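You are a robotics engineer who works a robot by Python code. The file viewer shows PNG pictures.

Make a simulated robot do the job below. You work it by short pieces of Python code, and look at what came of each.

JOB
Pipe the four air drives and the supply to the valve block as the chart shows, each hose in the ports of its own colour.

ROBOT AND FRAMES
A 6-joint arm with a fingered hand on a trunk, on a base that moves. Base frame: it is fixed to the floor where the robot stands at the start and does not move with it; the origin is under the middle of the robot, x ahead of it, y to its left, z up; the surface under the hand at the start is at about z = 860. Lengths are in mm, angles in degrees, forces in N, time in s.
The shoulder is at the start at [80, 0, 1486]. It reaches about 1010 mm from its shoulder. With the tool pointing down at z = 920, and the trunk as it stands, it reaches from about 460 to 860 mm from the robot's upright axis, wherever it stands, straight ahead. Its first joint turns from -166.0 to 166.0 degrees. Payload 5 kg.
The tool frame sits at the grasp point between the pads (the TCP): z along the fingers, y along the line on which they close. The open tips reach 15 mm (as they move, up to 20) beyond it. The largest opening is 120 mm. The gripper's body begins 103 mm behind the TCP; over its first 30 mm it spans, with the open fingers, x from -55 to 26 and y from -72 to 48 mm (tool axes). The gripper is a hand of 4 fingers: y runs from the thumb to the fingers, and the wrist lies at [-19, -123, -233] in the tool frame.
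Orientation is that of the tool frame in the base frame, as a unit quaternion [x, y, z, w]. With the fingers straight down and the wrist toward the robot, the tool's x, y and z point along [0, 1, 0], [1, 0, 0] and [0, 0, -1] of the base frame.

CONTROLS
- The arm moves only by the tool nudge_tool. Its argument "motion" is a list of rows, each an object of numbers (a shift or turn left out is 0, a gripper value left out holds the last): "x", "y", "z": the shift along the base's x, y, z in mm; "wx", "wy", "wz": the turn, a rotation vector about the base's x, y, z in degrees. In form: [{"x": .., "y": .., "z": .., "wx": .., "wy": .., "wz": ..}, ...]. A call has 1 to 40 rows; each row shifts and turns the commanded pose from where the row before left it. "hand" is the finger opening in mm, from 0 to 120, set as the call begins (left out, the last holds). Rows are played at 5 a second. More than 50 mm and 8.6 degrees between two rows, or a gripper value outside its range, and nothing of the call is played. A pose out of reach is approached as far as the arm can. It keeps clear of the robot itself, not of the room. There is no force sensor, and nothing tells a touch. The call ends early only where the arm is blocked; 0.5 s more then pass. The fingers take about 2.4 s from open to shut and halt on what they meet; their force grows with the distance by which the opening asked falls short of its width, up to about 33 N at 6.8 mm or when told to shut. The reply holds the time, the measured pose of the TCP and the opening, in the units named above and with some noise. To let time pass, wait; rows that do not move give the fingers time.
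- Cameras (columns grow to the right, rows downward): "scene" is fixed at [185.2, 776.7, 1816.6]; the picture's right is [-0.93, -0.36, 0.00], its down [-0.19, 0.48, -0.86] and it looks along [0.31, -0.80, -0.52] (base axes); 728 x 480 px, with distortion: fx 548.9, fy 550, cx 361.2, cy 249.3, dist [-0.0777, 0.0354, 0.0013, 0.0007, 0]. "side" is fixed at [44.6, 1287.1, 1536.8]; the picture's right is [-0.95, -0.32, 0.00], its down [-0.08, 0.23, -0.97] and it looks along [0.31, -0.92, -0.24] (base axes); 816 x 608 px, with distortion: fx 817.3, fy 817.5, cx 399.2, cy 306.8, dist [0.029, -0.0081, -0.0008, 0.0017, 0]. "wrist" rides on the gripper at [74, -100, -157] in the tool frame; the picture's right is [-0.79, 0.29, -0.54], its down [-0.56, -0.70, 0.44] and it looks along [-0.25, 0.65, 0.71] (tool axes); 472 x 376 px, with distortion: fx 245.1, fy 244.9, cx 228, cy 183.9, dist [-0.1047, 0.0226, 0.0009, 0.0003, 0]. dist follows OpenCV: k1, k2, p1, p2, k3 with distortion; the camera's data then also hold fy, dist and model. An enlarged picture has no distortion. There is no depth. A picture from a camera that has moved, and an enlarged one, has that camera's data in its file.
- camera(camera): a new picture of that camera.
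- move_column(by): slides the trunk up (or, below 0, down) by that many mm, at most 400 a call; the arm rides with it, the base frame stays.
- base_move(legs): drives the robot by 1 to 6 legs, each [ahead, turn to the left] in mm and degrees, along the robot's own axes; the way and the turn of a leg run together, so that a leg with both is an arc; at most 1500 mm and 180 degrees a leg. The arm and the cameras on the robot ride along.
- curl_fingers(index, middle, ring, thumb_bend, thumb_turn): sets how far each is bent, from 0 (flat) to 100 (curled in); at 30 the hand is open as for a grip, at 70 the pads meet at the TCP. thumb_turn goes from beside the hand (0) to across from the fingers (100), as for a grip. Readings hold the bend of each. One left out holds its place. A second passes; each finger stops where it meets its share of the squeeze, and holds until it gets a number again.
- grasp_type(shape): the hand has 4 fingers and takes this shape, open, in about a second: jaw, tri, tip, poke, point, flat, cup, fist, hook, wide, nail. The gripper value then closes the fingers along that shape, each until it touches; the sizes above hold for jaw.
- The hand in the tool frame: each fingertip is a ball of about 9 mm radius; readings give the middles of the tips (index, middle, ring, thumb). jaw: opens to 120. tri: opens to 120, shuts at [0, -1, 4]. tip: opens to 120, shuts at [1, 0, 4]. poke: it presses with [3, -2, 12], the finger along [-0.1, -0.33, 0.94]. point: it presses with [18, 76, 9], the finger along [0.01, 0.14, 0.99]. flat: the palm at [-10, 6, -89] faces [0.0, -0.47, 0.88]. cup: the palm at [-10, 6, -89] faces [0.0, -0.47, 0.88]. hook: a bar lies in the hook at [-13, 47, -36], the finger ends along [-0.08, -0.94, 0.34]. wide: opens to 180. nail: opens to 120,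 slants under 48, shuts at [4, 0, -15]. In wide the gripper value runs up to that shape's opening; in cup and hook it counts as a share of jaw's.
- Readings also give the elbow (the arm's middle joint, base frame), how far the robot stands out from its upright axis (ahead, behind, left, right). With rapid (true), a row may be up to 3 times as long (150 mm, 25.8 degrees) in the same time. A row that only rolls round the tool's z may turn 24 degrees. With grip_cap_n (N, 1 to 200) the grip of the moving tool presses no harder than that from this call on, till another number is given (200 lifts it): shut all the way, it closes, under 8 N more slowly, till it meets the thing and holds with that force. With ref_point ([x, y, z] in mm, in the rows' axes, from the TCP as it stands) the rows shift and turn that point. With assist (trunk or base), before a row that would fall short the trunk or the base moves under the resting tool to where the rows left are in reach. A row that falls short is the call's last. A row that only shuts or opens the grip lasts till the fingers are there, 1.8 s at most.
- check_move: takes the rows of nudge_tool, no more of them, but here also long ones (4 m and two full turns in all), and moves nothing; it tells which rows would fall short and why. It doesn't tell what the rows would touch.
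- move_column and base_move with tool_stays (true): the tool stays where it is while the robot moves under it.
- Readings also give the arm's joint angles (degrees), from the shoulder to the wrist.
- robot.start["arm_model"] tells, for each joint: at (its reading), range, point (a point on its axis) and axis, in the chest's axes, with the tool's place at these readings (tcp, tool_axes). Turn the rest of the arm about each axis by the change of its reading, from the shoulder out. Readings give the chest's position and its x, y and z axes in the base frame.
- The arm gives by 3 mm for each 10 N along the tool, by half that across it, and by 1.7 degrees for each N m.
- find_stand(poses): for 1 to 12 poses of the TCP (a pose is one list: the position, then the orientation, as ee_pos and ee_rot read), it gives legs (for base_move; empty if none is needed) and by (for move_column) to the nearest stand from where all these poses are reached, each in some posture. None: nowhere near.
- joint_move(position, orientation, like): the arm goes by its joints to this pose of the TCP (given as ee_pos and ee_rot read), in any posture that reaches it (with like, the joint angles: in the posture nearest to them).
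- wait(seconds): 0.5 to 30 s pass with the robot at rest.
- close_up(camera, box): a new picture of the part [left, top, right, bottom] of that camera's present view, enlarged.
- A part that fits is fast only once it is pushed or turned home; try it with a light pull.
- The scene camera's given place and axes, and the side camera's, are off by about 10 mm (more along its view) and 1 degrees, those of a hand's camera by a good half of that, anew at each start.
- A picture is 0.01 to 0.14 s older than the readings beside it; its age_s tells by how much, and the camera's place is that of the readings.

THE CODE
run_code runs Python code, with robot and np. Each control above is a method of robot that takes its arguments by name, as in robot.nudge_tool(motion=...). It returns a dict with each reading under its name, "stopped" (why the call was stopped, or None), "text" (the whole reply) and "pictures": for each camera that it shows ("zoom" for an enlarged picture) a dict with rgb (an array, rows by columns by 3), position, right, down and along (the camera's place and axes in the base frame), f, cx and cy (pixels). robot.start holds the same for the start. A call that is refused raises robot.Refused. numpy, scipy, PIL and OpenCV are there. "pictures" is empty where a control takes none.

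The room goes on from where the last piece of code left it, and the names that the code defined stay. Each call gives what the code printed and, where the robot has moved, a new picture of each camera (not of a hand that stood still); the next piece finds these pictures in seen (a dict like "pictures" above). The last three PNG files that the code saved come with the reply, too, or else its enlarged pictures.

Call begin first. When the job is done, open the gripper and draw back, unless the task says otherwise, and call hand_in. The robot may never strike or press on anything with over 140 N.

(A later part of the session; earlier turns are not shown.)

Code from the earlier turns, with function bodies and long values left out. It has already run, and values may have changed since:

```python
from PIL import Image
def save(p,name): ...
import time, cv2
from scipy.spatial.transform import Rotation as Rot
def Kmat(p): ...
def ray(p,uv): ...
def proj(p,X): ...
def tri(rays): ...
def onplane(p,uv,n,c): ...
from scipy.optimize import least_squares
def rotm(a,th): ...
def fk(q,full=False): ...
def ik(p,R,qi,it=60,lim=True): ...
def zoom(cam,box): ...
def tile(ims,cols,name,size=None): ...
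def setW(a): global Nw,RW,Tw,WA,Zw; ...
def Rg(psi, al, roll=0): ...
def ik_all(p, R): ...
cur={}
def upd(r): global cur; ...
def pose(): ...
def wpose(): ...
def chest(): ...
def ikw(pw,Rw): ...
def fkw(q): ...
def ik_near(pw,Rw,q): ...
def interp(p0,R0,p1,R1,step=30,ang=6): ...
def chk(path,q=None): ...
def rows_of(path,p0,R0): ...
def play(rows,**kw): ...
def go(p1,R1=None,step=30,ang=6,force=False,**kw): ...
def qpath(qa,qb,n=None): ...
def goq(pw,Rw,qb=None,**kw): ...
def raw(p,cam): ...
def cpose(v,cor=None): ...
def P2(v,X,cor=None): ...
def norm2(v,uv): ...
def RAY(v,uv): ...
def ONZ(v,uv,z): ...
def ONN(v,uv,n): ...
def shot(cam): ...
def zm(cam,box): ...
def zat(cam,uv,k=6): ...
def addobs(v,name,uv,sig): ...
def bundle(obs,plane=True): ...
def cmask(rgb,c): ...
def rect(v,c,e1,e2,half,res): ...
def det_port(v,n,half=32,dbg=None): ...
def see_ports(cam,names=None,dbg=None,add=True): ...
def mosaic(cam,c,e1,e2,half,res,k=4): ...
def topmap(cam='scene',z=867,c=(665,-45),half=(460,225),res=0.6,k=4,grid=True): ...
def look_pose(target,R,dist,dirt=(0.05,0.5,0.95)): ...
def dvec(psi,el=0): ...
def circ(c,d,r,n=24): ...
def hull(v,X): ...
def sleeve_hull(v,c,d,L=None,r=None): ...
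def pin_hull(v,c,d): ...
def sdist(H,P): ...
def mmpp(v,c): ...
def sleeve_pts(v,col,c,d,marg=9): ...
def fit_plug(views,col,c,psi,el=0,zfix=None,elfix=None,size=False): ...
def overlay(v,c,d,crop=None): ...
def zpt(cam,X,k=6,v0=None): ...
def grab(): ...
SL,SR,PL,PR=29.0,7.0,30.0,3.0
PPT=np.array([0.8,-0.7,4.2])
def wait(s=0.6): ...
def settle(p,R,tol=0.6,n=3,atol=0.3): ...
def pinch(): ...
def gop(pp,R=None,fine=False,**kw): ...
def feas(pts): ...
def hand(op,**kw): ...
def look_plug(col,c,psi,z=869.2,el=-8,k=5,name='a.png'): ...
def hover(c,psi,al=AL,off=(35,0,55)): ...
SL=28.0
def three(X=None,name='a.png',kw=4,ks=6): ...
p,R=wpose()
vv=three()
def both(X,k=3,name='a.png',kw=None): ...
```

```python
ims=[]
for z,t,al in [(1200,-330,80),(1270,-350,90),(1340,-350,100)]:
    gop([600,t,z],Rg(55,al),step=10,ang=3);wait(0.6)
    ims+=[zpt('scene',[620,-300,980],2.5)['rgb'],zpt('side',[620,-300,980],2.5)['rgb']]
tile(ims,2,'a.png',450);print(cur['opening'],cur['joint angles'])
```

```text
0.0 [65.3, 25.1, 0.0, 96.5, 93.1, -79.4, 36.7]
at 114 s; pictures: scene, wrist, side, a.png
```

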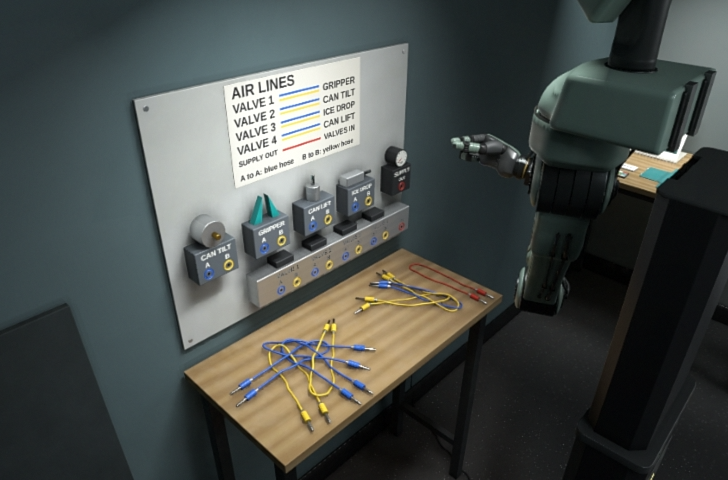

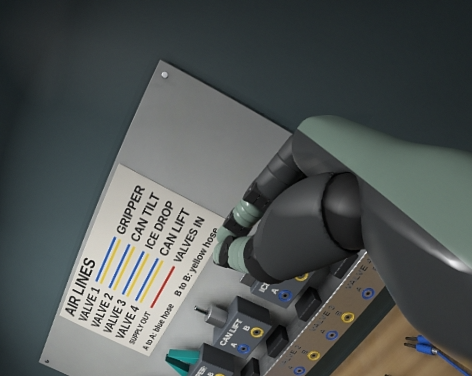

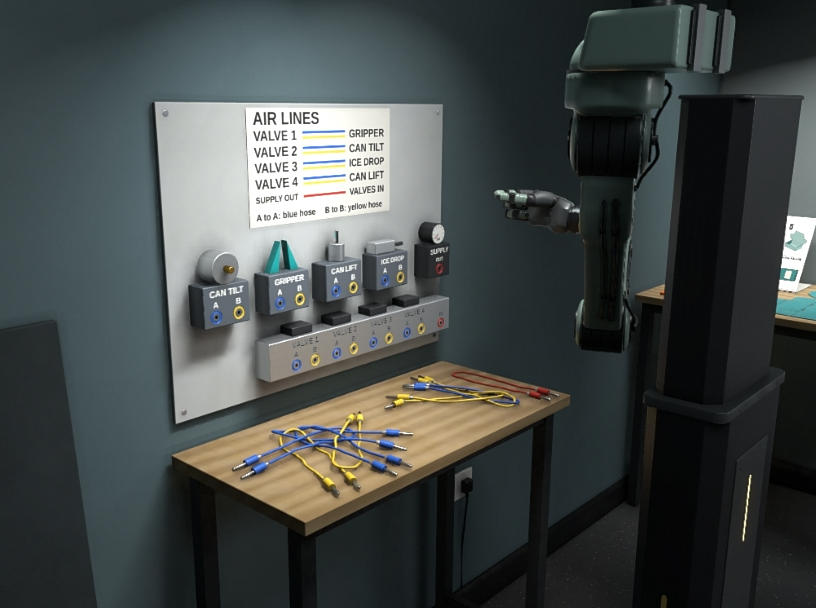

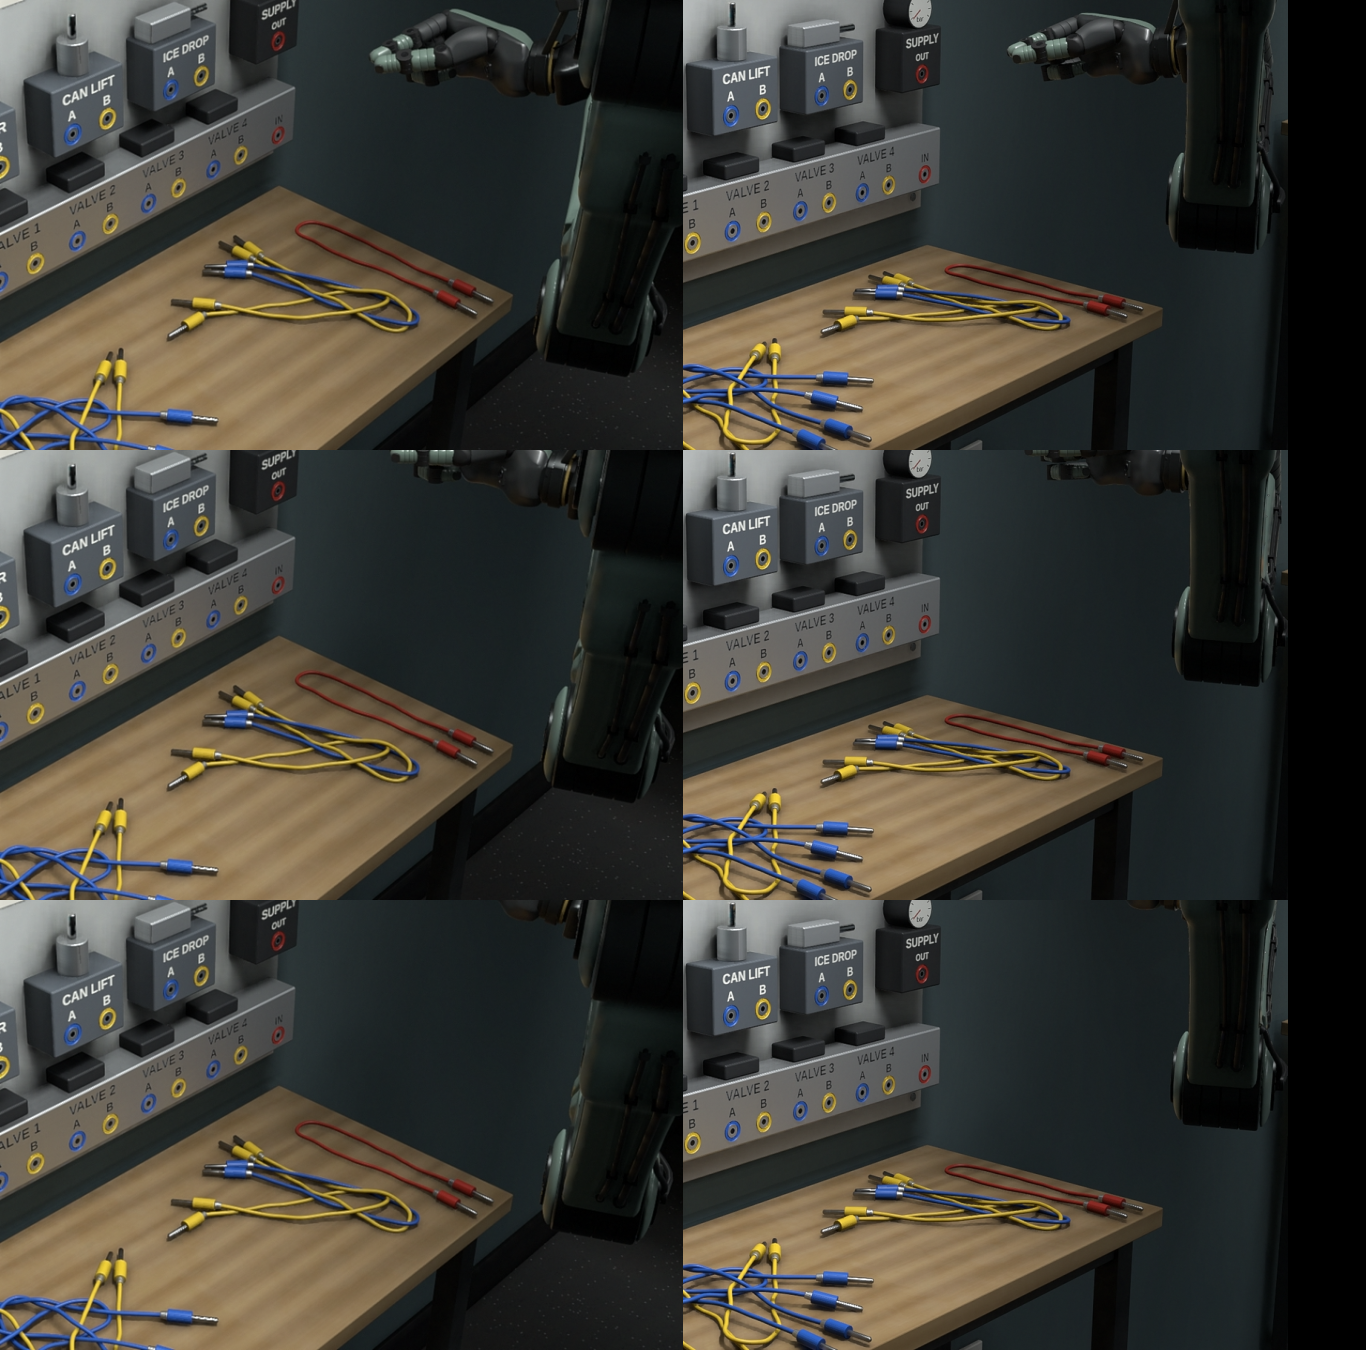

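```python
def TRI(pairs):
    X,e=tri([RAY(v,uv) for v,uv in pairs]);return X,np.round(e,2)
s0,s1,s2=[480/v['rgb'].shape[0] for v in vv]
tip,e=TRI([(vv[0],np.array([43,199])/s0),(vv[1],np.array([1041-729,292])/s1),(vv[2],np.array([272,755-480])/s2)]);print(tip,e)
bs,e=TRI([(vv[0],np.array([222,230])/s0),(vv[1],np.array([1076-729,260])/s1),(vv[2],np.array([307,740-480])/s2)]);print(bs,e)
d=(tip-bs);print(np.linalg.norm(d));d/=np.linalg.norm(d);print(d,'centre',bs-14*d,'pinch was',[582.72,-146.72,909.77])
hand(30,grip_cap_n=200)
gop([560,-380,1150],Rg(30,50))
Image.fromarray(topmap('scene',z=868)).save('a.png')
```

```text
[ 577.553 -103.657  906.178] [0.34 0.64 0.51]
[ 581.981 -133.688  904.447] [0.57 0.71 0.83]
30.40491339677217
[-0.146  0.988  0.057] centre [ 584.02  -147.516  903.65 ] pinch was [582.72, -146.72, 909.77]
opening 27.9 [0.9, 23.9, 4.9] [0.3, -25.0, 3.4]
at 120 s; pictures: scene, wrist, side, a.png
```

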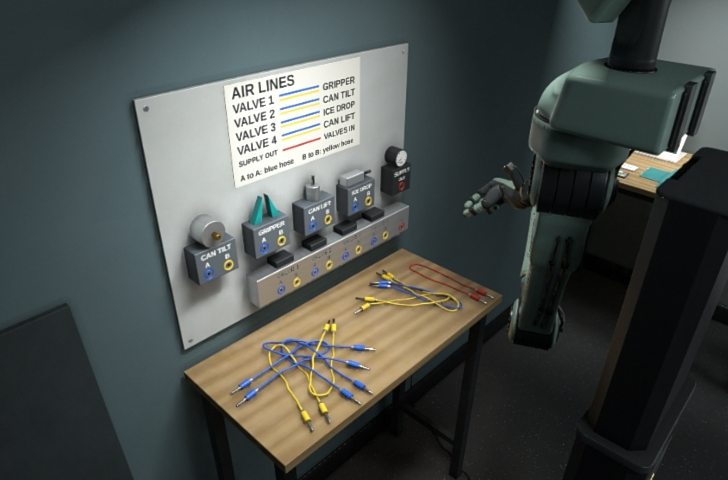

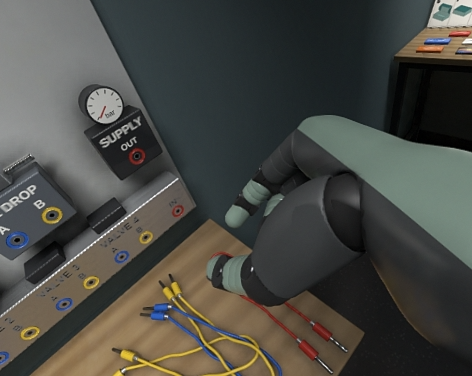

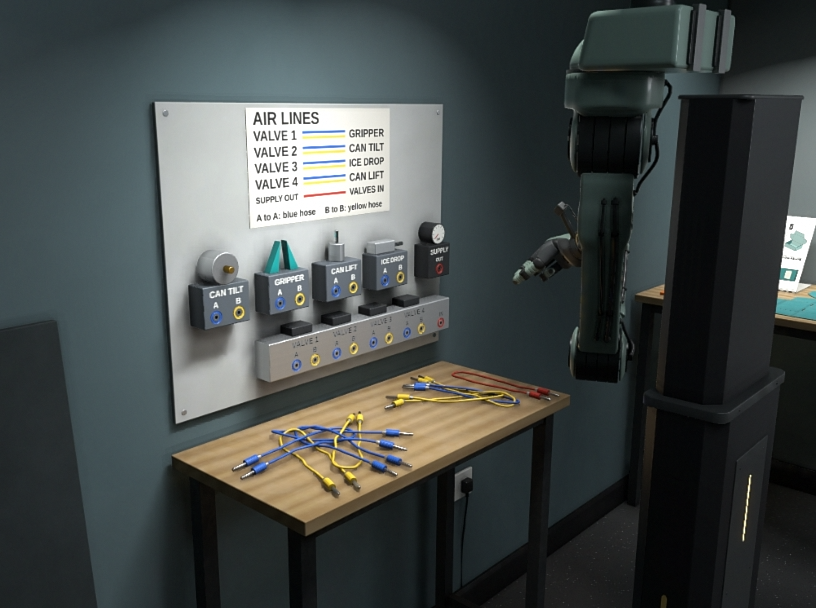

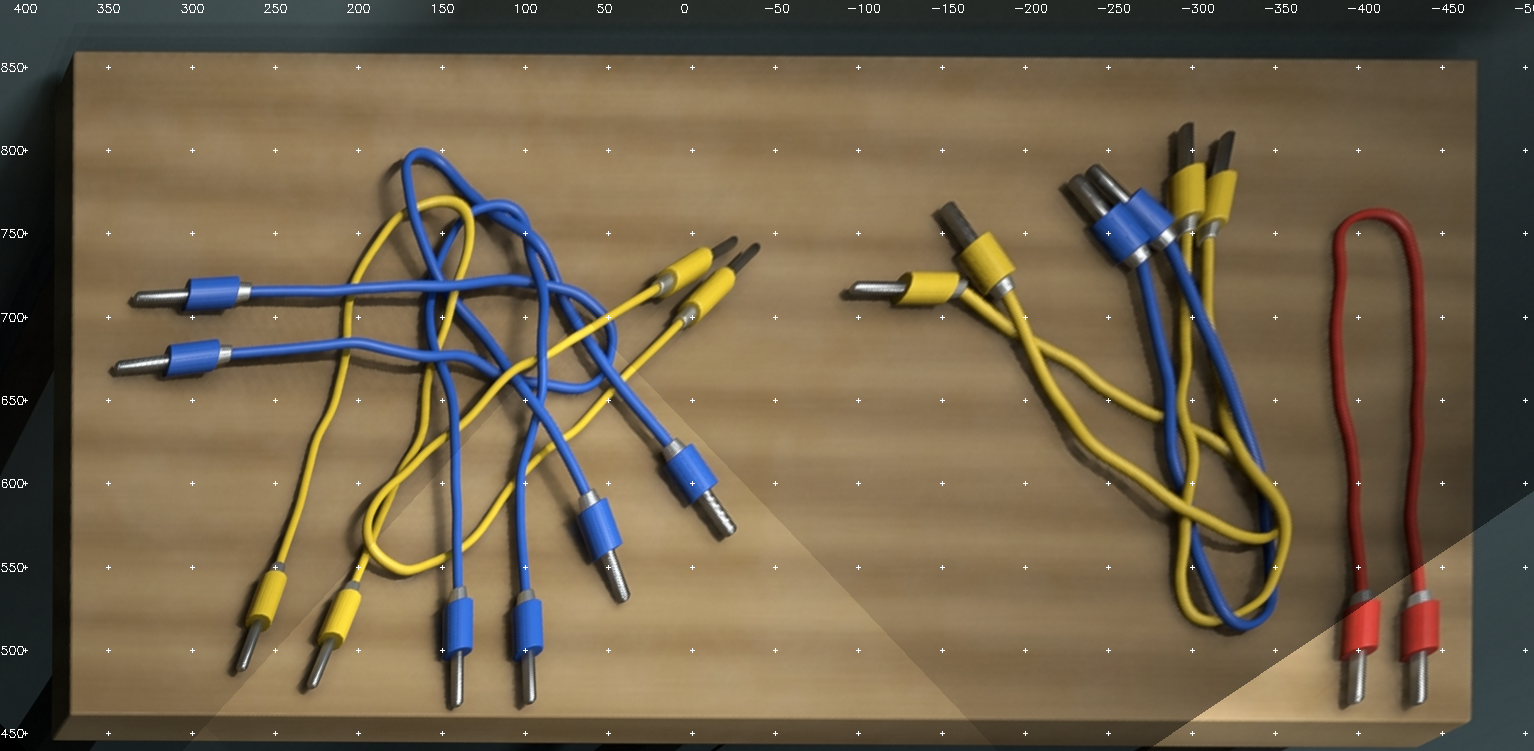

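```python
def tips_w():
    p,R=wpose();F=np.array(cur['fingertips']);return p+F@R.T
def midtips():
    T=tips_w();return (T[0]+T[3])/2
def touch_test(spot,R,ppt,z0=878,z1=866):
    p=np.array([spot[0],spot[1],z0+20])-R@ppt;go(p,R);p[2]-=20;go(p,R,step=8);settle(p,R)
    out=[]
    for z in np.arange(z0-2,z1-0.1,-2):
        play([dict(z=-2.0),{},{}]);T=tips_w();pp,RR=wpose();out.append((z,(pp+RR@ppt)[2],T[0,2],T[3,2]))
        if (pp+RR@ppt)[2]-z>4: break
    print(np.round(out,1).T)
    im=zpt('side',[spot[0],spot[1],880],6)['rgb'][150:480,200:620]
    go(wpose()[0]+[0,0,30],step=10)
    return im
gop([560,-120,960],Rg(110,30))
hand(16)
ims=[]
for al in (30,0):
    print('tip',al);ims.append(touch_test([560,-120],Rg(120,al),PPT))
upd(robot.grasp_type(shape='nail'));hand(16)
NPT=np.array([3.8,-0.3,-15.8])
for al in (0,20):
    print('nail',al);ims.append(touch_test([560,-120],Rg(120,al),NPT))
tile([cv2.resize(i,None,fx=1.7,fy=1.7,interpolation=cv2.INTER_CUBIC) for i in ims],2,'a.png')
```

```text
opening 13.9 [2.8, 17.1, 5.6] [0.3, -18.1, 4.4]
tip 30
[[876.  874.  872.  870.  868.  866. ]
 [875.8 874.7 873.1 871.7 871.9 872.3]
 [875.7 874.6 873.  871.6 871.7 872.1]
 [875.2 874.1 872.5 872.5 873.  873.1]]
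go: off by [-1.5  2.2 -5.1] 0.3
tip 0
[[876.  874.  872.  870.  868.  866. ]
 [876.5 874.5 872.  871.5 871.7 871.6]
 [875.1 873.1 870.6 870.1 871.1 871.2]
 [876.7 874.7 872.2 871.7 872.6 871.3]]
go: off by [-0.1 -0.5 -4.5] 0.4
opening 16.0 [4.3, 16.9, -14.7] [3.3, -17.7, -16.7]
nail 0
go: off by [ 3.6 -3.4  0. ] 0.4
[[876.  874.  872.  870.  868.  866. ]
 [876.4 873.9 872.7 871.4 869.2 869.1]
 [875.4 872.9 871.7 870.4 867.7 867.9]
 [877.2 874.7 873.5 872.3 869.3 869.2]]
nail 20
[[876.  874.  872.  870.  868.  866. ]
 [875.2 873.2 870.6 870.2 870.2 869.9]
 [873.6 871.6 869.  870.  870.  869.6]
 [875.  873.  870.4 871.8 871.8 871.6]]
go: off by [-0.4  0.1 -4.5] 0.1
at 167 s; pictures: scene, wrist, side, a.png
```

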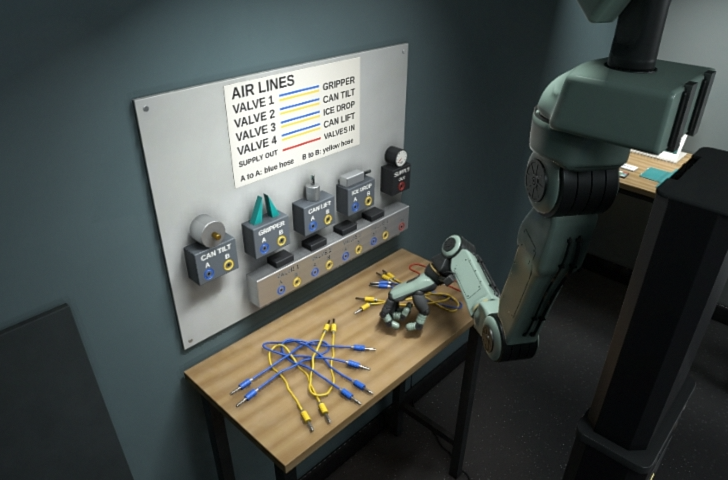

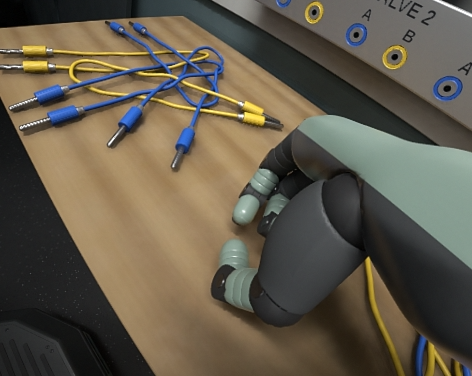

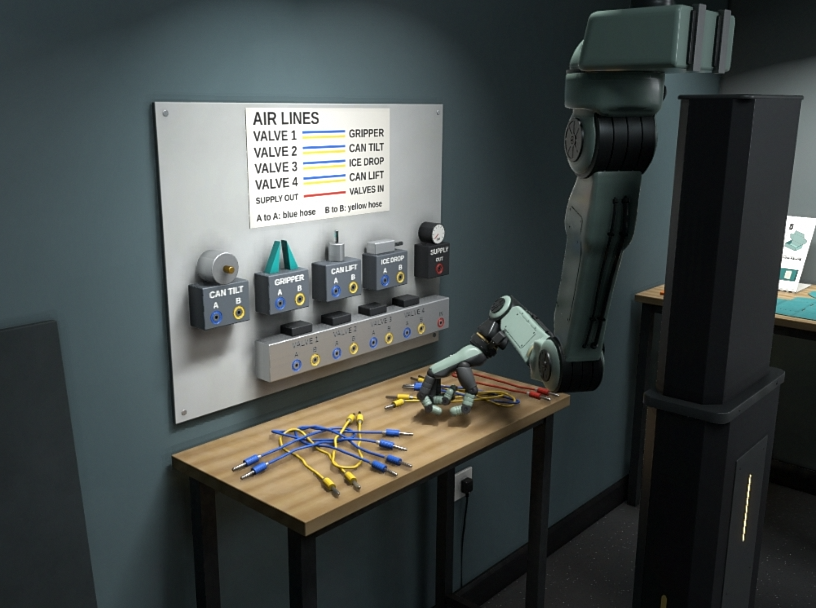

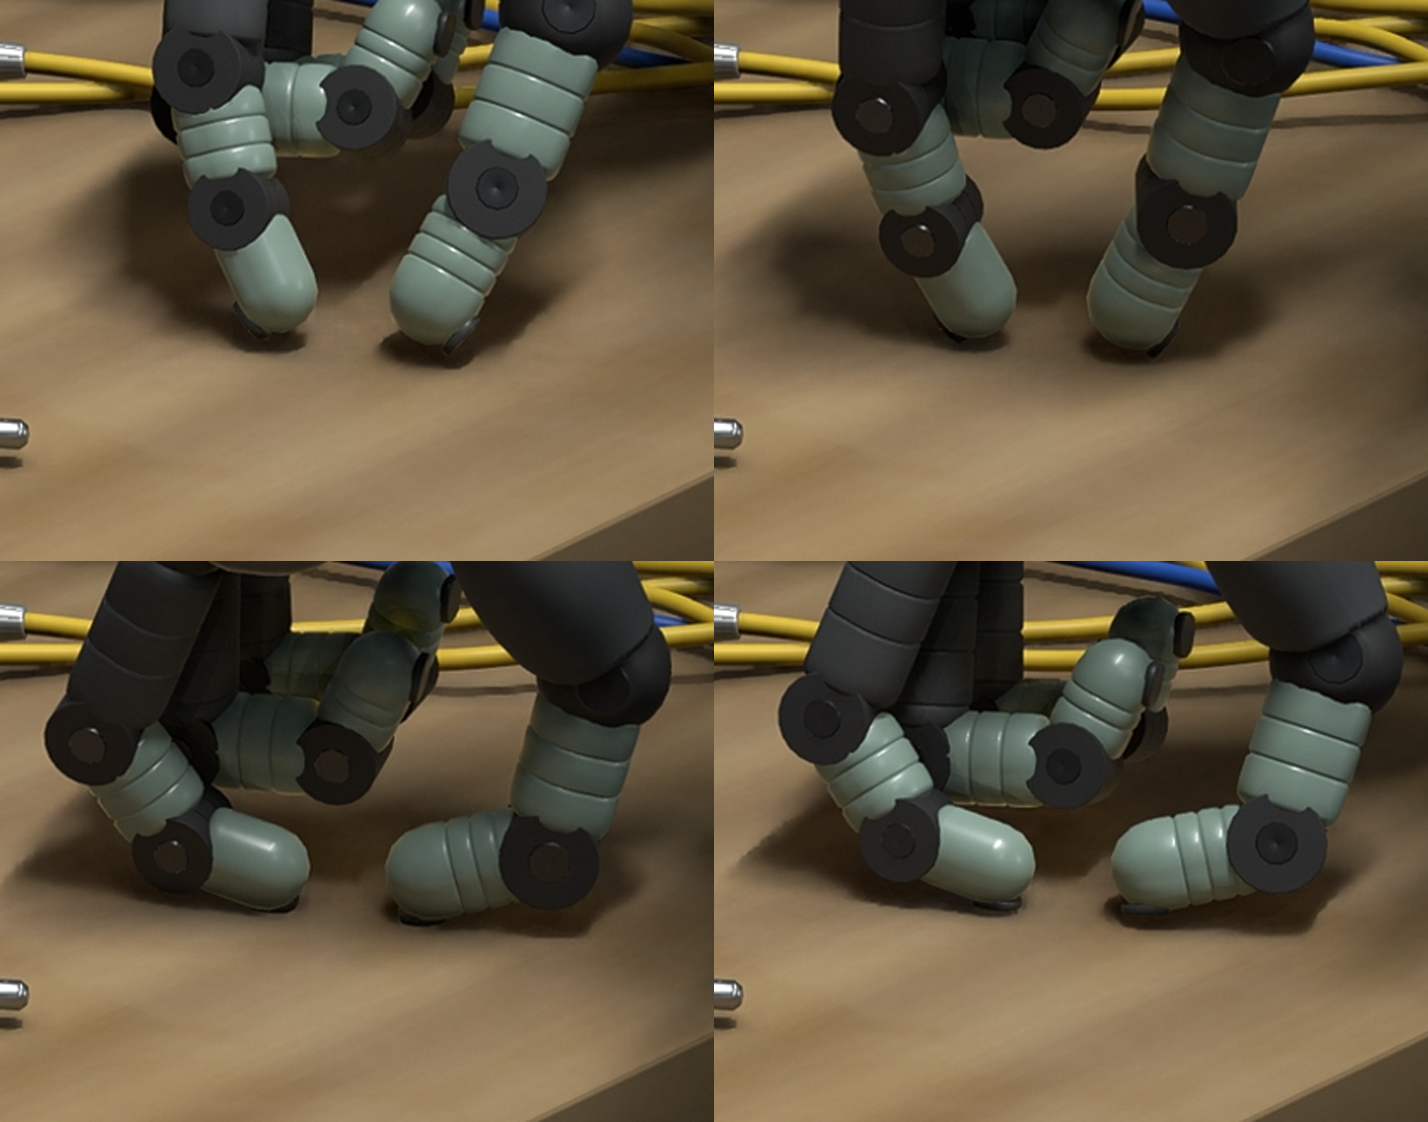

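```python
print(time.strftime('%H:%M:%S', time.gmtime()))
PTS={'tip':np.array([0.8,-0.7,4.2]),'nail':np.array([3.8,-0.3,-15.8])}
def shape(s,op=None):
    global PPT
    if cur['shape']!=s: upd(robot.grasp_type(shape=s))
    PPT=PTS[s]
    if op is not None: hand(op,grip_cap_n=200)
shape('nail',26)
def approach(col,c,psi,al,z=868.3,el=-4,name='a.png'):
    c=np.array([c[0],c[1],z],float);R=Rg(psi,al)
    gop(c-32*dvec(psi)+[0,0,45],R)
    return look_plug(col,c,psi,z=z,el=el,name=name)
gop([620,-150,950],Rg(100,20))
c,psi=approach('y',[718,-142],90,20)
```

```text
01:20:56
opening 25.2 [3.7, 22.1, -14.2] [2.9, -23.2, -16.0]
Traceback (most recent call last):
  File "code17", line 26, in look_plug
    x,e=fit_plug([v],col,[c[0],c[1],z],psi,el,zfix=z,elfix=el);print('plug',x[:5].round(1),'err',round(e,2))
        ~~~~~~~~^^^^^^^^^^^^^^^^^^^^^^^^^^^^^^^^^^^^^^^^^^^^^^
  File "code16", line 44, in fit_plug
    x=least_squares(rr,x,diff_step=None,x_scale=[1,1,1,3,3,1,1],max_nfev=40).x
      ~~~~~~~~~~~~~^^^^^^^^^^^^^^^^^^^^^^^^^^^^^^^^^^^^^^^^^^^^^^^^^^^^^^^^^
  File "code16", line 43, in rr
    a,b=res(x);return np.r_[np.sign(a)*fs*np.sqrt(np.log1p((a/fs)**2)),b]
        ~~~^^^
  File "code16", line 41, in res
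    return np.concatenate(o),np.array(pr)
           ~~~~~~~~~~~~~~^^^
ValueError: need at least one array to concatenate
at 171 s; pictures: scene, wrist, side, 481_zoom.png
```

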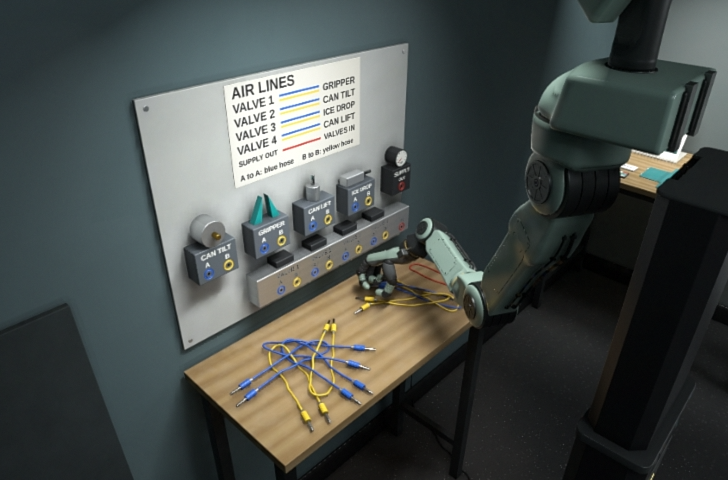

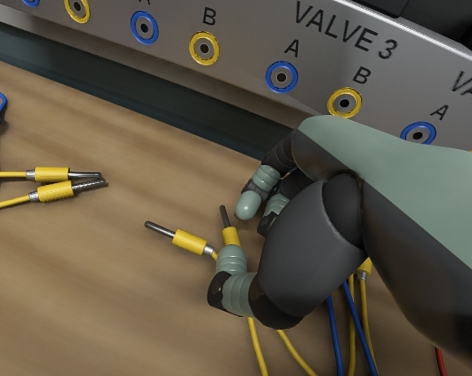

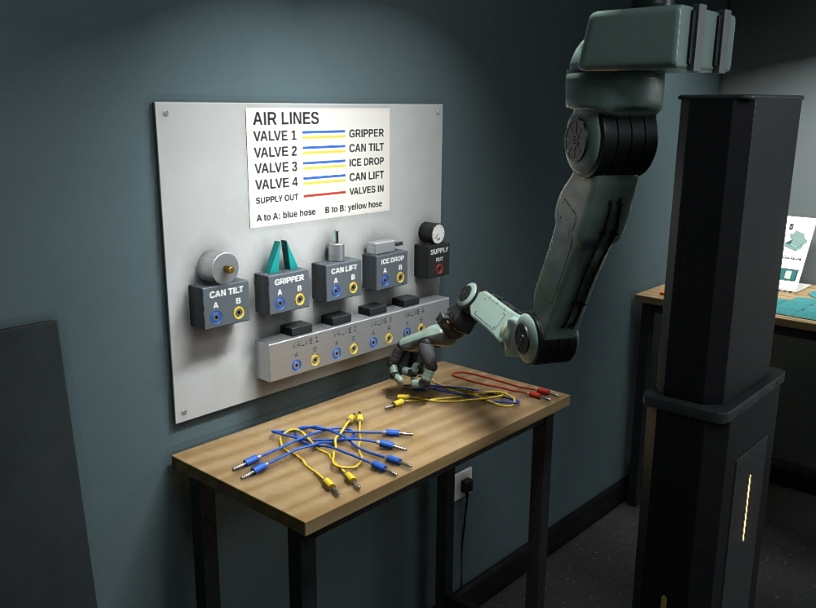

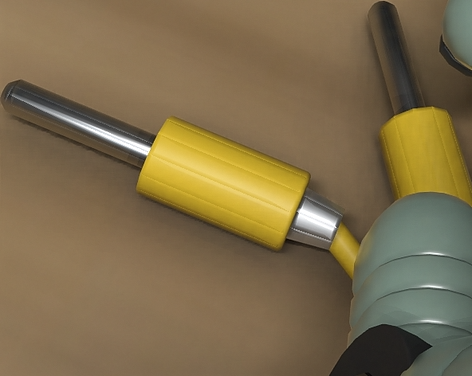

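```python
v=zpt('wrist',[718,-142,868.3],5)
m=cmask(cv2.GaussianBlur(v['rgb'],(0,0),0.7),'y')
print(m.sum(),cv2.cvtColor(v['rgb'],cv2.COLOR_RGB2HSV)[[185,150,210,300],[230,230,230,100]])
P=sleeve_pts(v,'y',np.array([718,-142,868.3]),dvec(90,-4));print(None if P is None else len(P))
im=overlay(v,np.array([718,-142,868.3]),dvec(90,-4))
if P is not None:
    for u in P: cv2.circle(im,(int(u[0]),int(u[1])),1,(0,255,0),-1)
tile([im,np.dstack([m*255]*3)],2,'a.png')
```

```text
17430 [[ 23 155 227]
 [ 24 202 184]
 [ 24 206 186]
 [ 17  95 139]]
None
at 171 s; pictures: a.png
```

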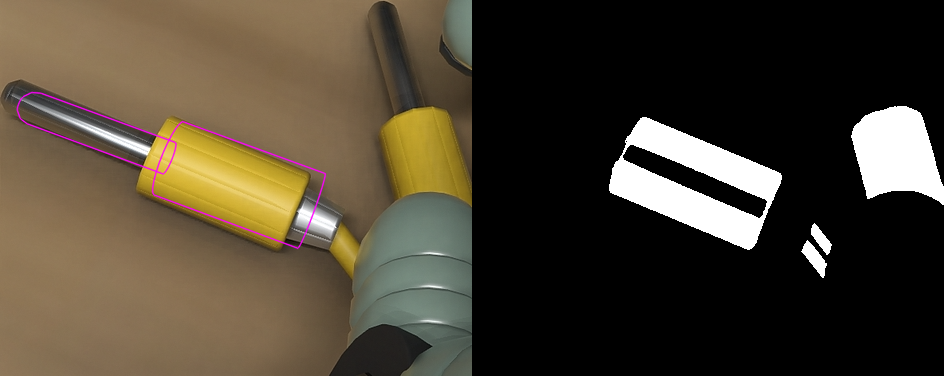

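```python
def cmask(rgb,c):
    h=cv2.cvtColor(rgb,cv2.COLOR_RGB2HSV).astype(int);H,S_,V=h[...,0],h[...,1],h[...,2]
    if c=='b': return (H>100)&(H<125)&(S_>100)&(V>40)
    if c=='y': return (H>=21)&(H<35)&((S_>150)|((S_>110)&(H>=22)&(V>190)))&(V>50)
    return ((H<6)|(H>172))&(S_>115)&(V>40)
SPH={'iPIP':((8,60,-40),12),'iMCP':((8,42,-95),14),'tMCP':((0,-62,-58),13),'tbase':((0,-45,-105),20),'rMCP':((-42,40,-100),14),'rPIP':((-36,38,-45),11),'rDIP':((-34,5,-45),10),
 'palm1':((5,0,-120),22),'palm2':((-40,0,-120),22),'heel':((-19,-60,-150),40),'flange':((-19,-85,-183),42),'wrist':((-19,-123,-233),55),'cam':((78,-106,-166),24),'stalk':((45,-100,-175),10)}
BOX={'panel':([872,-3000,0],[2000,3000,3000]),'valve':([814.6,-447,968],[900,160,1032]),'coils':([822,-350,1030],[900,95,1058]),'table':([463,-477,800],[865,367,860])}
for nm,tm in dict(tilt=253,grip=93,lift=-67,ice=-228).items():
    BOX[nm]=([814.6,tm-56,1113],[900,tm+56,1194]);BOX[nm+'top']=([795 if nm=='tilt' else 822,tm-42,1190],[900,tm+42,1275])
BOX['sup']=([809,-440,1113],[900,-358,1260])
def clear(p,R,skip=()):
    C=p+np.array([s[0] for s in SPH.values()],float)@R.T;rr=np.array([s[1] for s in SPH.values()]);best=(999,'','')
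    for b,(lo,hi) in BOX.items():
        if b in skip: continue
        d=np.linalg.norm(np.maximum(0,np.maximum(np.array(lo)-C,C-np.array(hi))),axis=1)-rr;i=d.argmin()
        if d[i]<best[0]: best=(round(float(d[i]),1),list(SPH)[i],b)
    return best
def go(p1,R1=None,step=30,ang=6,force=False,minc=3,**kw):
    p0,R0=wpose();p1=np.array(p1,float)
    if R1 is None: R1=R0
    path=interp(p0,R0,p1,R1,step,ang);mm,jm,q=chk(path)
    if (mm<0.2 or jm>30) and not force: raise Exception('path infeasible margin %.1f jump %.1f'%(mm,jm))
    cl=min(clear(p,R) for p,R in path)
    if cl[0]<min(minc,clear(p0,R0)[0]-1) and not force: raise Exception('clearance %s'%(cl,))
    r=play(rows_of(path,p0,R0),**kw)
    p,R=wpose();e=np.linalg.norm(p-p1);ea=np.degrees(Rot.from_matrix(R@R1.T).magnitude())
    if e>6 or ea>1.5: print('go: off by',(p-p1).round(1),round(ea,1))
    return r
def feas(pts):
    q=np.array(cur['joint angles'],float);p0,R0=wpose()
    for pp,R in pts:
        p=np.array(pp,float)-R@PPT;path=interp(p0,R0,p,R);mm,jm,q=chk(path,q);p0,R0=p,R;print(np.round(pp),'margin',round(mm),'jump',round(jm),q.round(),min(clear(*x) for x in path))
c,psi=look_plug('y',[718,-142,868.3],90,z=868.3,el=-4)
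for al in (15,20,25): print(al,clear(np.array([718,-142,870])-Rg(90,al)@PPT,Rg(90,al)))
```

```text
plug [ 717.1 -139.2  868.3   88.    -4. ] err 0.32
15 (16.9, 'rPIP', 'table')
20 (12.8, 'rPIP', 'table')
25 (8.6, 'rPIP', 'table')
at 172 s; pictures: scene, wrist, side, a.png
```

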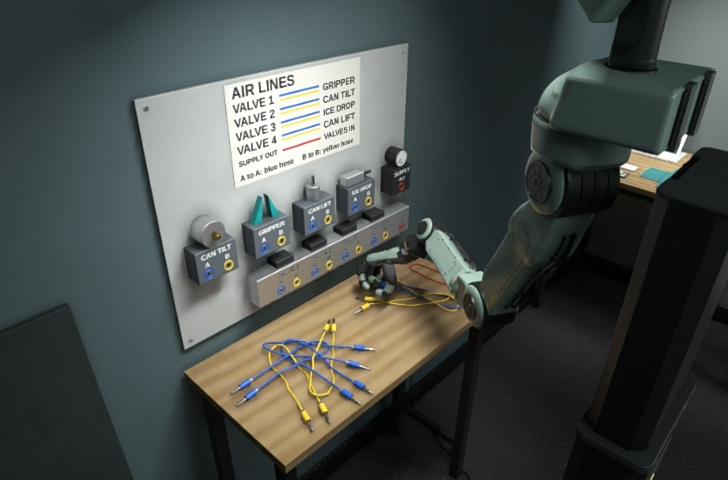

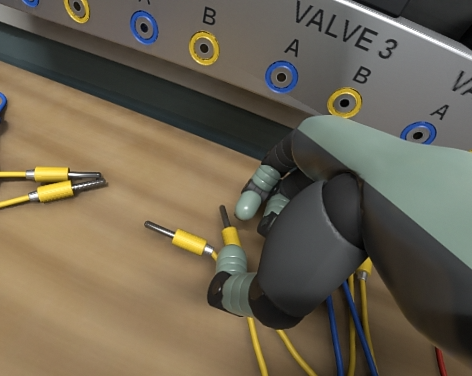

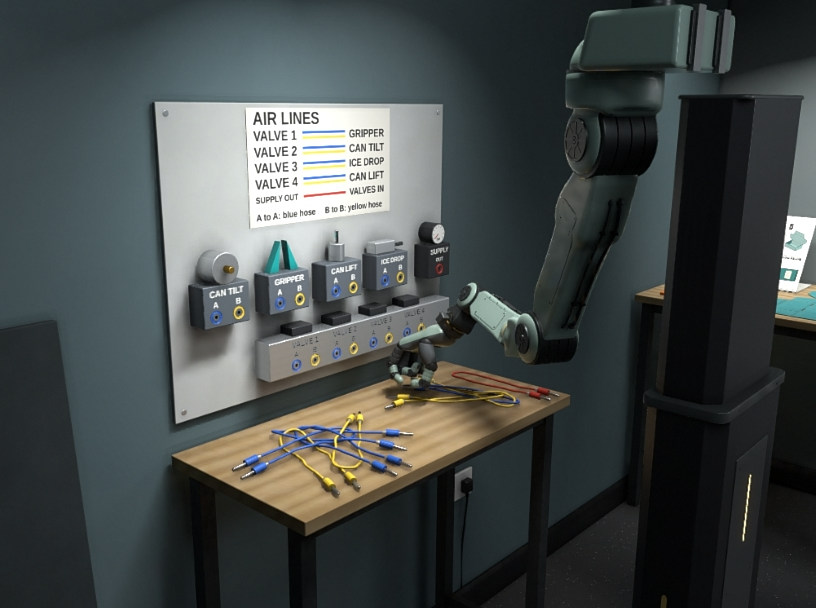

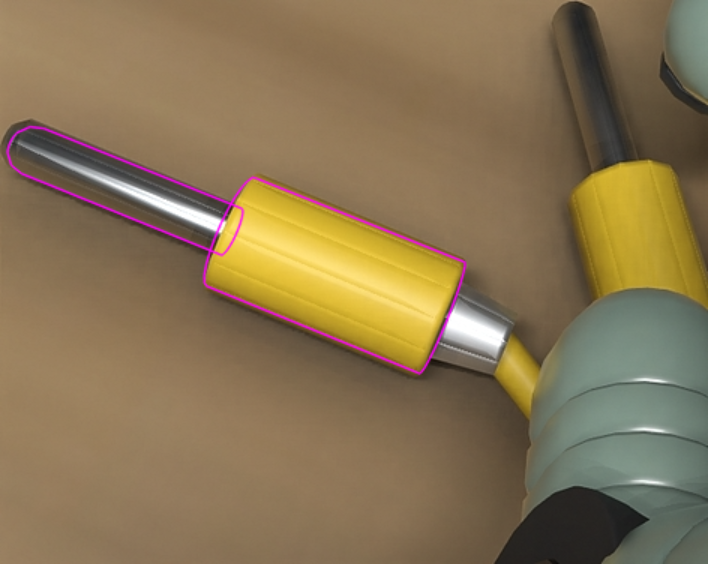

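```python
def grab(c,psi,al,back=1.0,zc=None,cap=200,side=0.0,lift=25):
    R=Rg(psi,al);g=np.array(c,float)-back*dvec(psi)+side*dvec(psi+90)
    g[2]=zc if zc else ((869.0+al*0.06) if cur['shape']=='nail' else 871.8)
    gop(g+[0,0,24],R,fine=True)
    gop(g+[0,0,6],R,step=9);settle(g+[0,0,6]-R@PPT,R,n=2)
    play([dict(z=-3.5),dict(z=-3.5),{}]);print('down',(pinch()-g).round(1))
    upd(robot.nudge_tool(motion=[{}],hand=0,grip_cap_n=cap));wait(1.0)
    print('closed',cur['opening'],cur['fingertips'][0],cur['fingertips'][3])
    if lift:
        play([dict(z=lift/4)]*4+[{}]);wait(0.5);print('lifted',cur['opening'],cur['fingertips'][0],cur['fingertips'][3])
grab(c,psi,18,back=0)
vv=three()
```

```text
down [ 0.  -1.2 -0.1]
closed 7.8 [4.5, 11.0, -15.3] [2.8, -16.6, -18.2]
lifted 6.9 [4.5, 11.0, -15.3] [3.4, -16.2, -16.5]
at 181 s; pictures: scene, wrist, side, a.png
```

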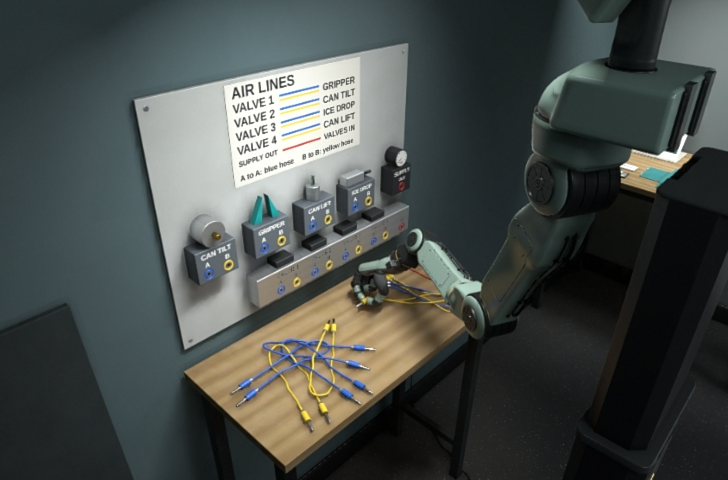

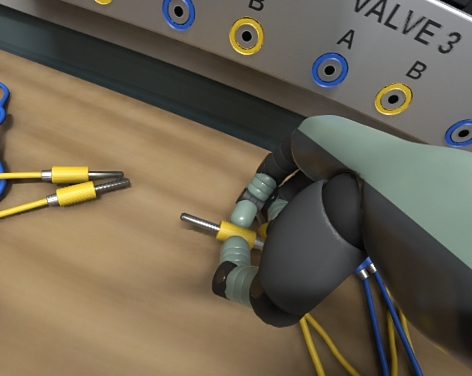

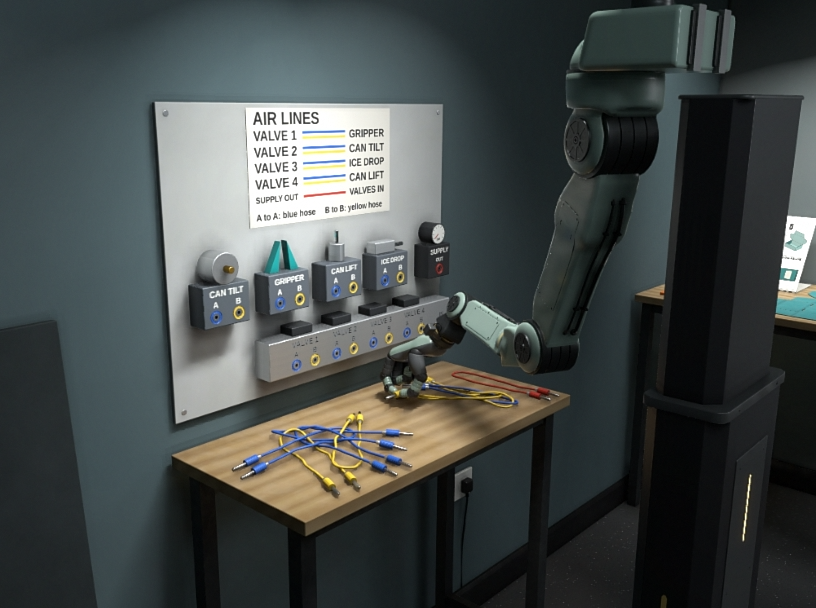

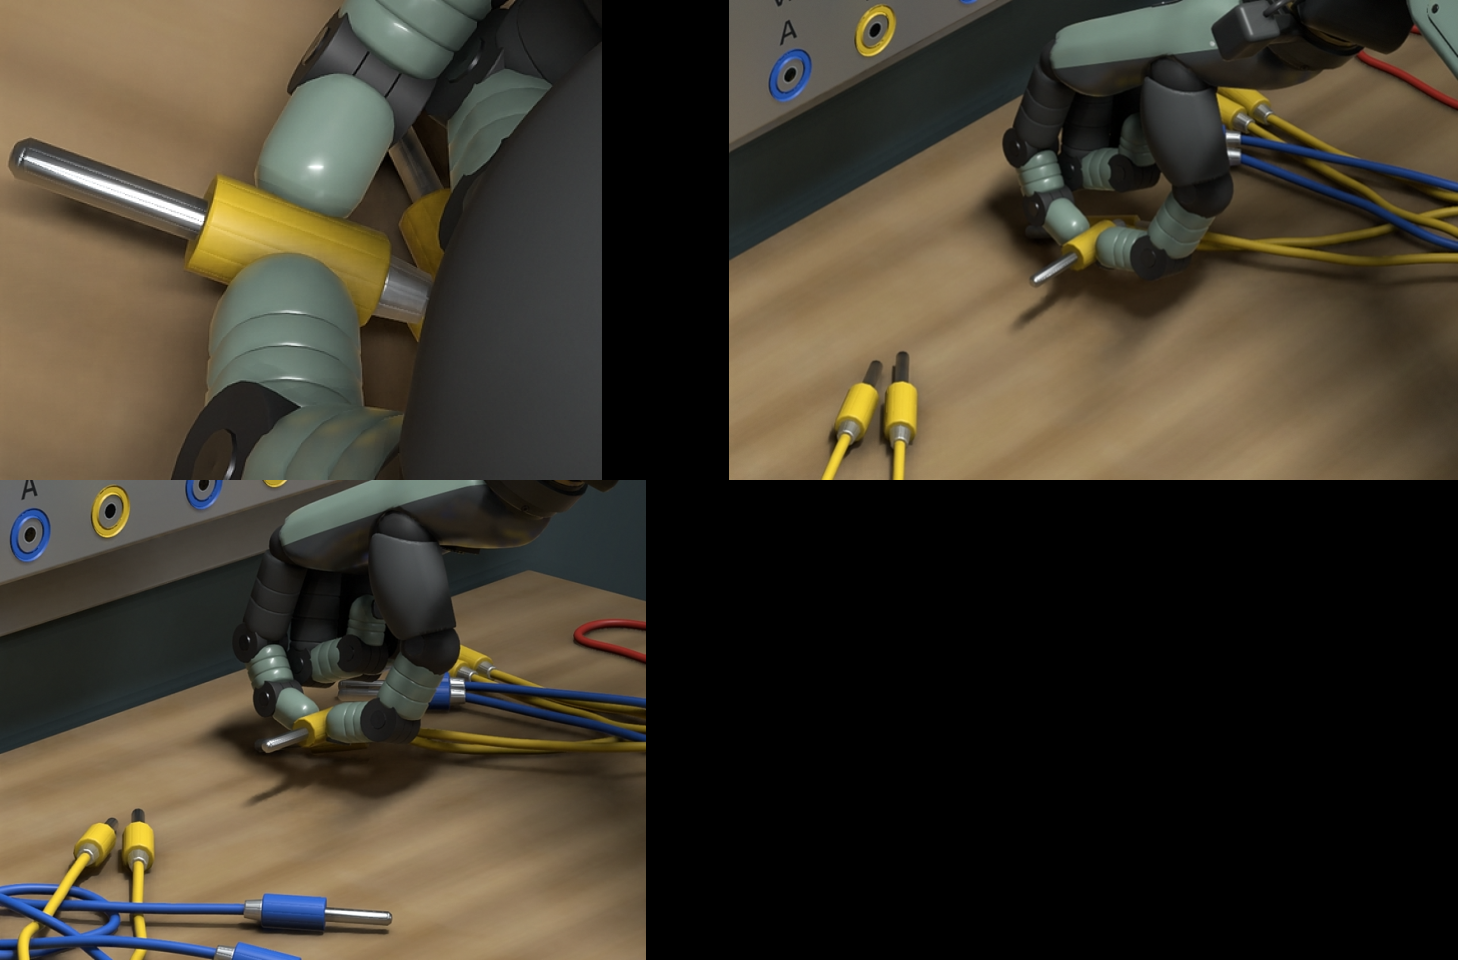

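```python
from scipy.ndimage import map_coordinates
STIP=45.0;PR=3.15
def model_pts(v,C,D):
    # C,D: (N,3). returns image pts (N,K,2), normals (N,K,2), kind (K,)
    o,M=cpose(v);w=C-o;w/=np.linalg.norm(w,axis=1)[:,None]
    U=np.cross(D,w);U/=np.linalg.norm(U,axis=1)[:,None]
    Vv=np.cross(U,D) # perpendicular to the axis, away from the camera
    sg=np.sign((D*w).sum(1))[:,None] # +1: pin points away from the camera
    E=np.cross(w,U);E*=np.sign((E*D).sum(1))[:,None]
    P=[];Nn=[];kind=[]
    for s in np.linspace(21,STIP-3.5,9):
        for k in(-1,1): P.append(C+D*s+k*PR*U);Nn.append(k*U);kind.append(0)
    for a in np.radians([-55,-28,0,28,55]):
        n=np.cos(a)*E+np.sin(a)*U;P.append(C+D*(STIP-2.9)+n*3.2);Nn.append(n);kind.append(0)
    for s in (12.5,10.5,8.5,6,3,0,-3,-6,-9,-12):
        for k in(-1,1): P.append(C+D*s+k*SR*U);Nn.append(k*U);kind.append(1)
    for a in np.radians([-60,-45,-35,35,45,60]):
        P.append(C+D*SL/2+(np.cos(a)*(-sg)*Vv+np.sin(a)*U)*(SR-0.2));Nn.append(E+0.3*np.sin(a)*U);kind.append(1)
        P.append(C-D*SL/2+(np.cos(a)*(sg)*Vv+np.sin(a)*U)*(SR-0.2));Nn.append(-E+0.3*np.sin(a)*U);kind.append(1)
    P=np.stack(P,1);Nn=np.stack(Nn,1);sh=P.shape[:2]
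    a=P2(v,P.reshape(-1,3)).reshape(sh+(2,));b=P2(v,(P+Nn*0.5).reshape(-1,3)).reshape(sh+(2,))-a
    return a,b/(np.linalg.norm(b,axis=2)[...,None]+1e-9),np.array(kind)
def grads(v,col,sig):
    lab=cv2.cvtColor(v['rgb'],cv2.COLOR_RGB2LAB).astype(np.float32);lab[...,0]=40*np.log(lab[...,0]+25);lab[...,1:]*=1.3
    lab=cv2.GaussianBlur(lab,(0,0),max(0.8,sig));m=cv2.GaussianBlur(cmask(cv2.GaussianBlur(v['rgb'],(0,0),0.7),col).astype(np.float32),(0,0),max(0.8,sig))
    A=np.dstack([lab,m]);s=max(0.8,sig)*2.5
    return np.gradient(A,axis=1)*s,np.gradient(A,axis=0)*s
def score(v,G,C,D):
    a,n,kind=model_pts(v,C,D);x=a[...,0].astype(np.float32);y=a[...,1].astype(np.float32)
    gx=cv2.remap(G[0],x,y,cv2.INTER_LINEAR);gy=cv2.remap(G[1],x,y,cv2.INTER_LINEAR)
    gn=gx*n[...,:1]+gy*n[...,1:];gt=gx*n[...,1:]-gy*n[...,:1]
    e=np.maximum(0,np.linalg.norm(gn[...,:3],axis=2)-np.linalg.norm(gt[...,:3],axis=2));s0=e/(e+12)
    s1=np.clip(-gn[...,3],0,1)
    return (s0[:,kind==0].sum(1)*1.6+s1[:,kind==1].sum(1)*0.7)
rng=np.random.default_rng(0)
def fit_view(v,col,c,d,sp=3.0,sa=9.0):
    s=mmpp(v,c);o,M=cpose(v);w=(c-o)/np.linalg.norm(c-o);U=np.cross(d,w);U/=np.linalg.norm(U);E=np.cross(w,U);Vv=np.cross(U,d)
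    def mk(X):
        C=c+np.outer(X[:,0],U)+np.outer(X[:,1],E);D=d+np.outer(np.tan(np.radians(X[:,2])),U)+np.outer(np.tan(np.radians(X[:,3])),Vv)
        return C,D/np.linalg.norm(D,axis=1)[:,None]
    sd0=np.array([sp,sp,sa,sa*0.7]);mu=np.zeros(4);cov=np.diag(sd0**2)
    for sig,n,its in ((1.2,3000,2),(0.6,800,3),(0.3,500,4)):
        G=grads(v,col,sig/s)
        for it in range(its):
            X=rng.multivariate_normal(mu,cov,n);sc_=score(v,G,*mk(X))-0.25*((X/sd0)**2).sum(1)
            el=X[np.argsort(-sc_)[:30]];mu=el.mean(0);cov=np.cov(el.T)*1.6+np.diag([.1,.1,.3,.5])**2*sig*3
    C,D=mk(mu[None]);return C[0],D[0],float(score(v,G,C,D)[0])
def overlay(v,c,d):
    im=v['rgb'].copy();a,n,kind=model_pts(v,np.array([c]),np.array([d]))
    for u,k in zip(a[0],kind): cv2.circle(im,(int(round(u[0]*16)),int(round(u[1]*16))),18,(255,0,255) if k==0 else (0,255,255),-1,cv2.LINE_AA,4)
    return im
def crop(im,v,X,halfmm,out=360):
    u=P2(v,X)[0];h=halfmm/mmpp(v,X);k=out/(2*h)
    return cv2.warpAffine(im,np.array([[k,0,out/2-k*u[0]],[0,k,out/2-k*u[1]]]),(out,out),flags=cv2.INTER_CUBIC)
def fit3d(views,col,c,d,name='a.png',minsc=17,rounds=2,prior=None,sp=3.0,sa=9.0):
    c=np.array(c,float);d=np.array(d,float);c0,d0=c.copy(),d.copy()
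    for rd in range(rounds):
        F=[(v,)+fit_view(v,col,c,d,*((sp,sa) if rd==0 else (1.5,4))) for v in views]
        good=[f for f in F if f[3]>minsc]
        def res(x):
            D=x[3:]/np.linalg.norm(x[3:]);r=[(np.linalg.norm(x[3:])-1)*100]
            for v,C_,D_,s_ in good:
                w_=1/0.3 if v['cam']=='wrist' else 1/0.7
                m=mmpp(v,C_);a=P2(v,[x[:3]+D*42,x[:3]+D*8]);b=P2(v,[C_+D_*42,C_+D_*8]);e=(a-b)*m
                r+=list(e[0]*w_)+list((e[0]-e[1])/0.4)
            r+=list((x[:3]-c0)/5)+list((D-d0)/0.2)
            if prior is not None: r+=prior(x[:3],D)
            return np.array(r)
        s=least_squares(res,np.r_[c,d],loss='soft_l1',f_scale=2);c=s.x[:3];d=s.x[3:]/np.linalg.norm(s.x[3:])
    info=[(v['cam'],round(s_),round(float(np.linalg.norm(P2(v,c+d*42)-P2(v,C_+D_*42))*mmpp(v,c)),2)) for v,C_,D_,s_ in F]
    if name: tile([crop(overlay(v,c,d),v,c+d*20,45,450) for v in views],len(views),name)
    return c,d,info
HELD={}
def held_world():
    p,R=wpose();return p+R@HELD['c'],R@HELD['d']
def set_held(c,d):
    p,R=wpose();HELD['c']=R.T@(c-p);HELD['d']=R.T@d
    D=HELD['d'];print('in hand: off',(HELD['c']-PPT).round(1),'alpha %.1f yaw %.1f'%(np.degrees(np.arctan2(D[2],D[0])),np.degrees(np.arcsin(D[1]))))
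def measure(col,cams=('wrist','scene','side'),name='a.png',**kw):
    c,d=held_world();vs_=[zpt(k,c+d*15,3.6 if k=='wrist' else 6) for k in cams]
    c,d,info=fit3d(vs_,col,c,d,name,**kw);print(info);set_held(c,d);return c,d,vs_
HELD.update(c=PPT+[0,-1,2],d=np.array([np.cos(np.radians(18)),0,np.sin(np.radians(18))]))
t0=time.time();c,d,vv=measure('y');print(c,d,time.time()-t0)
```

```text
[('wrist', 32, 0.35), ('scene', 24, 1.55), ('side', 29, 0.62)]
in hand: off [-1.3  0.5  4.3] alpha 14.7 yaw -6.8
[ 716.117 -141.079  889.247] [-0.084  0.994  0.064] 9.606724739074707
at 181 s; pictures: a.png
```

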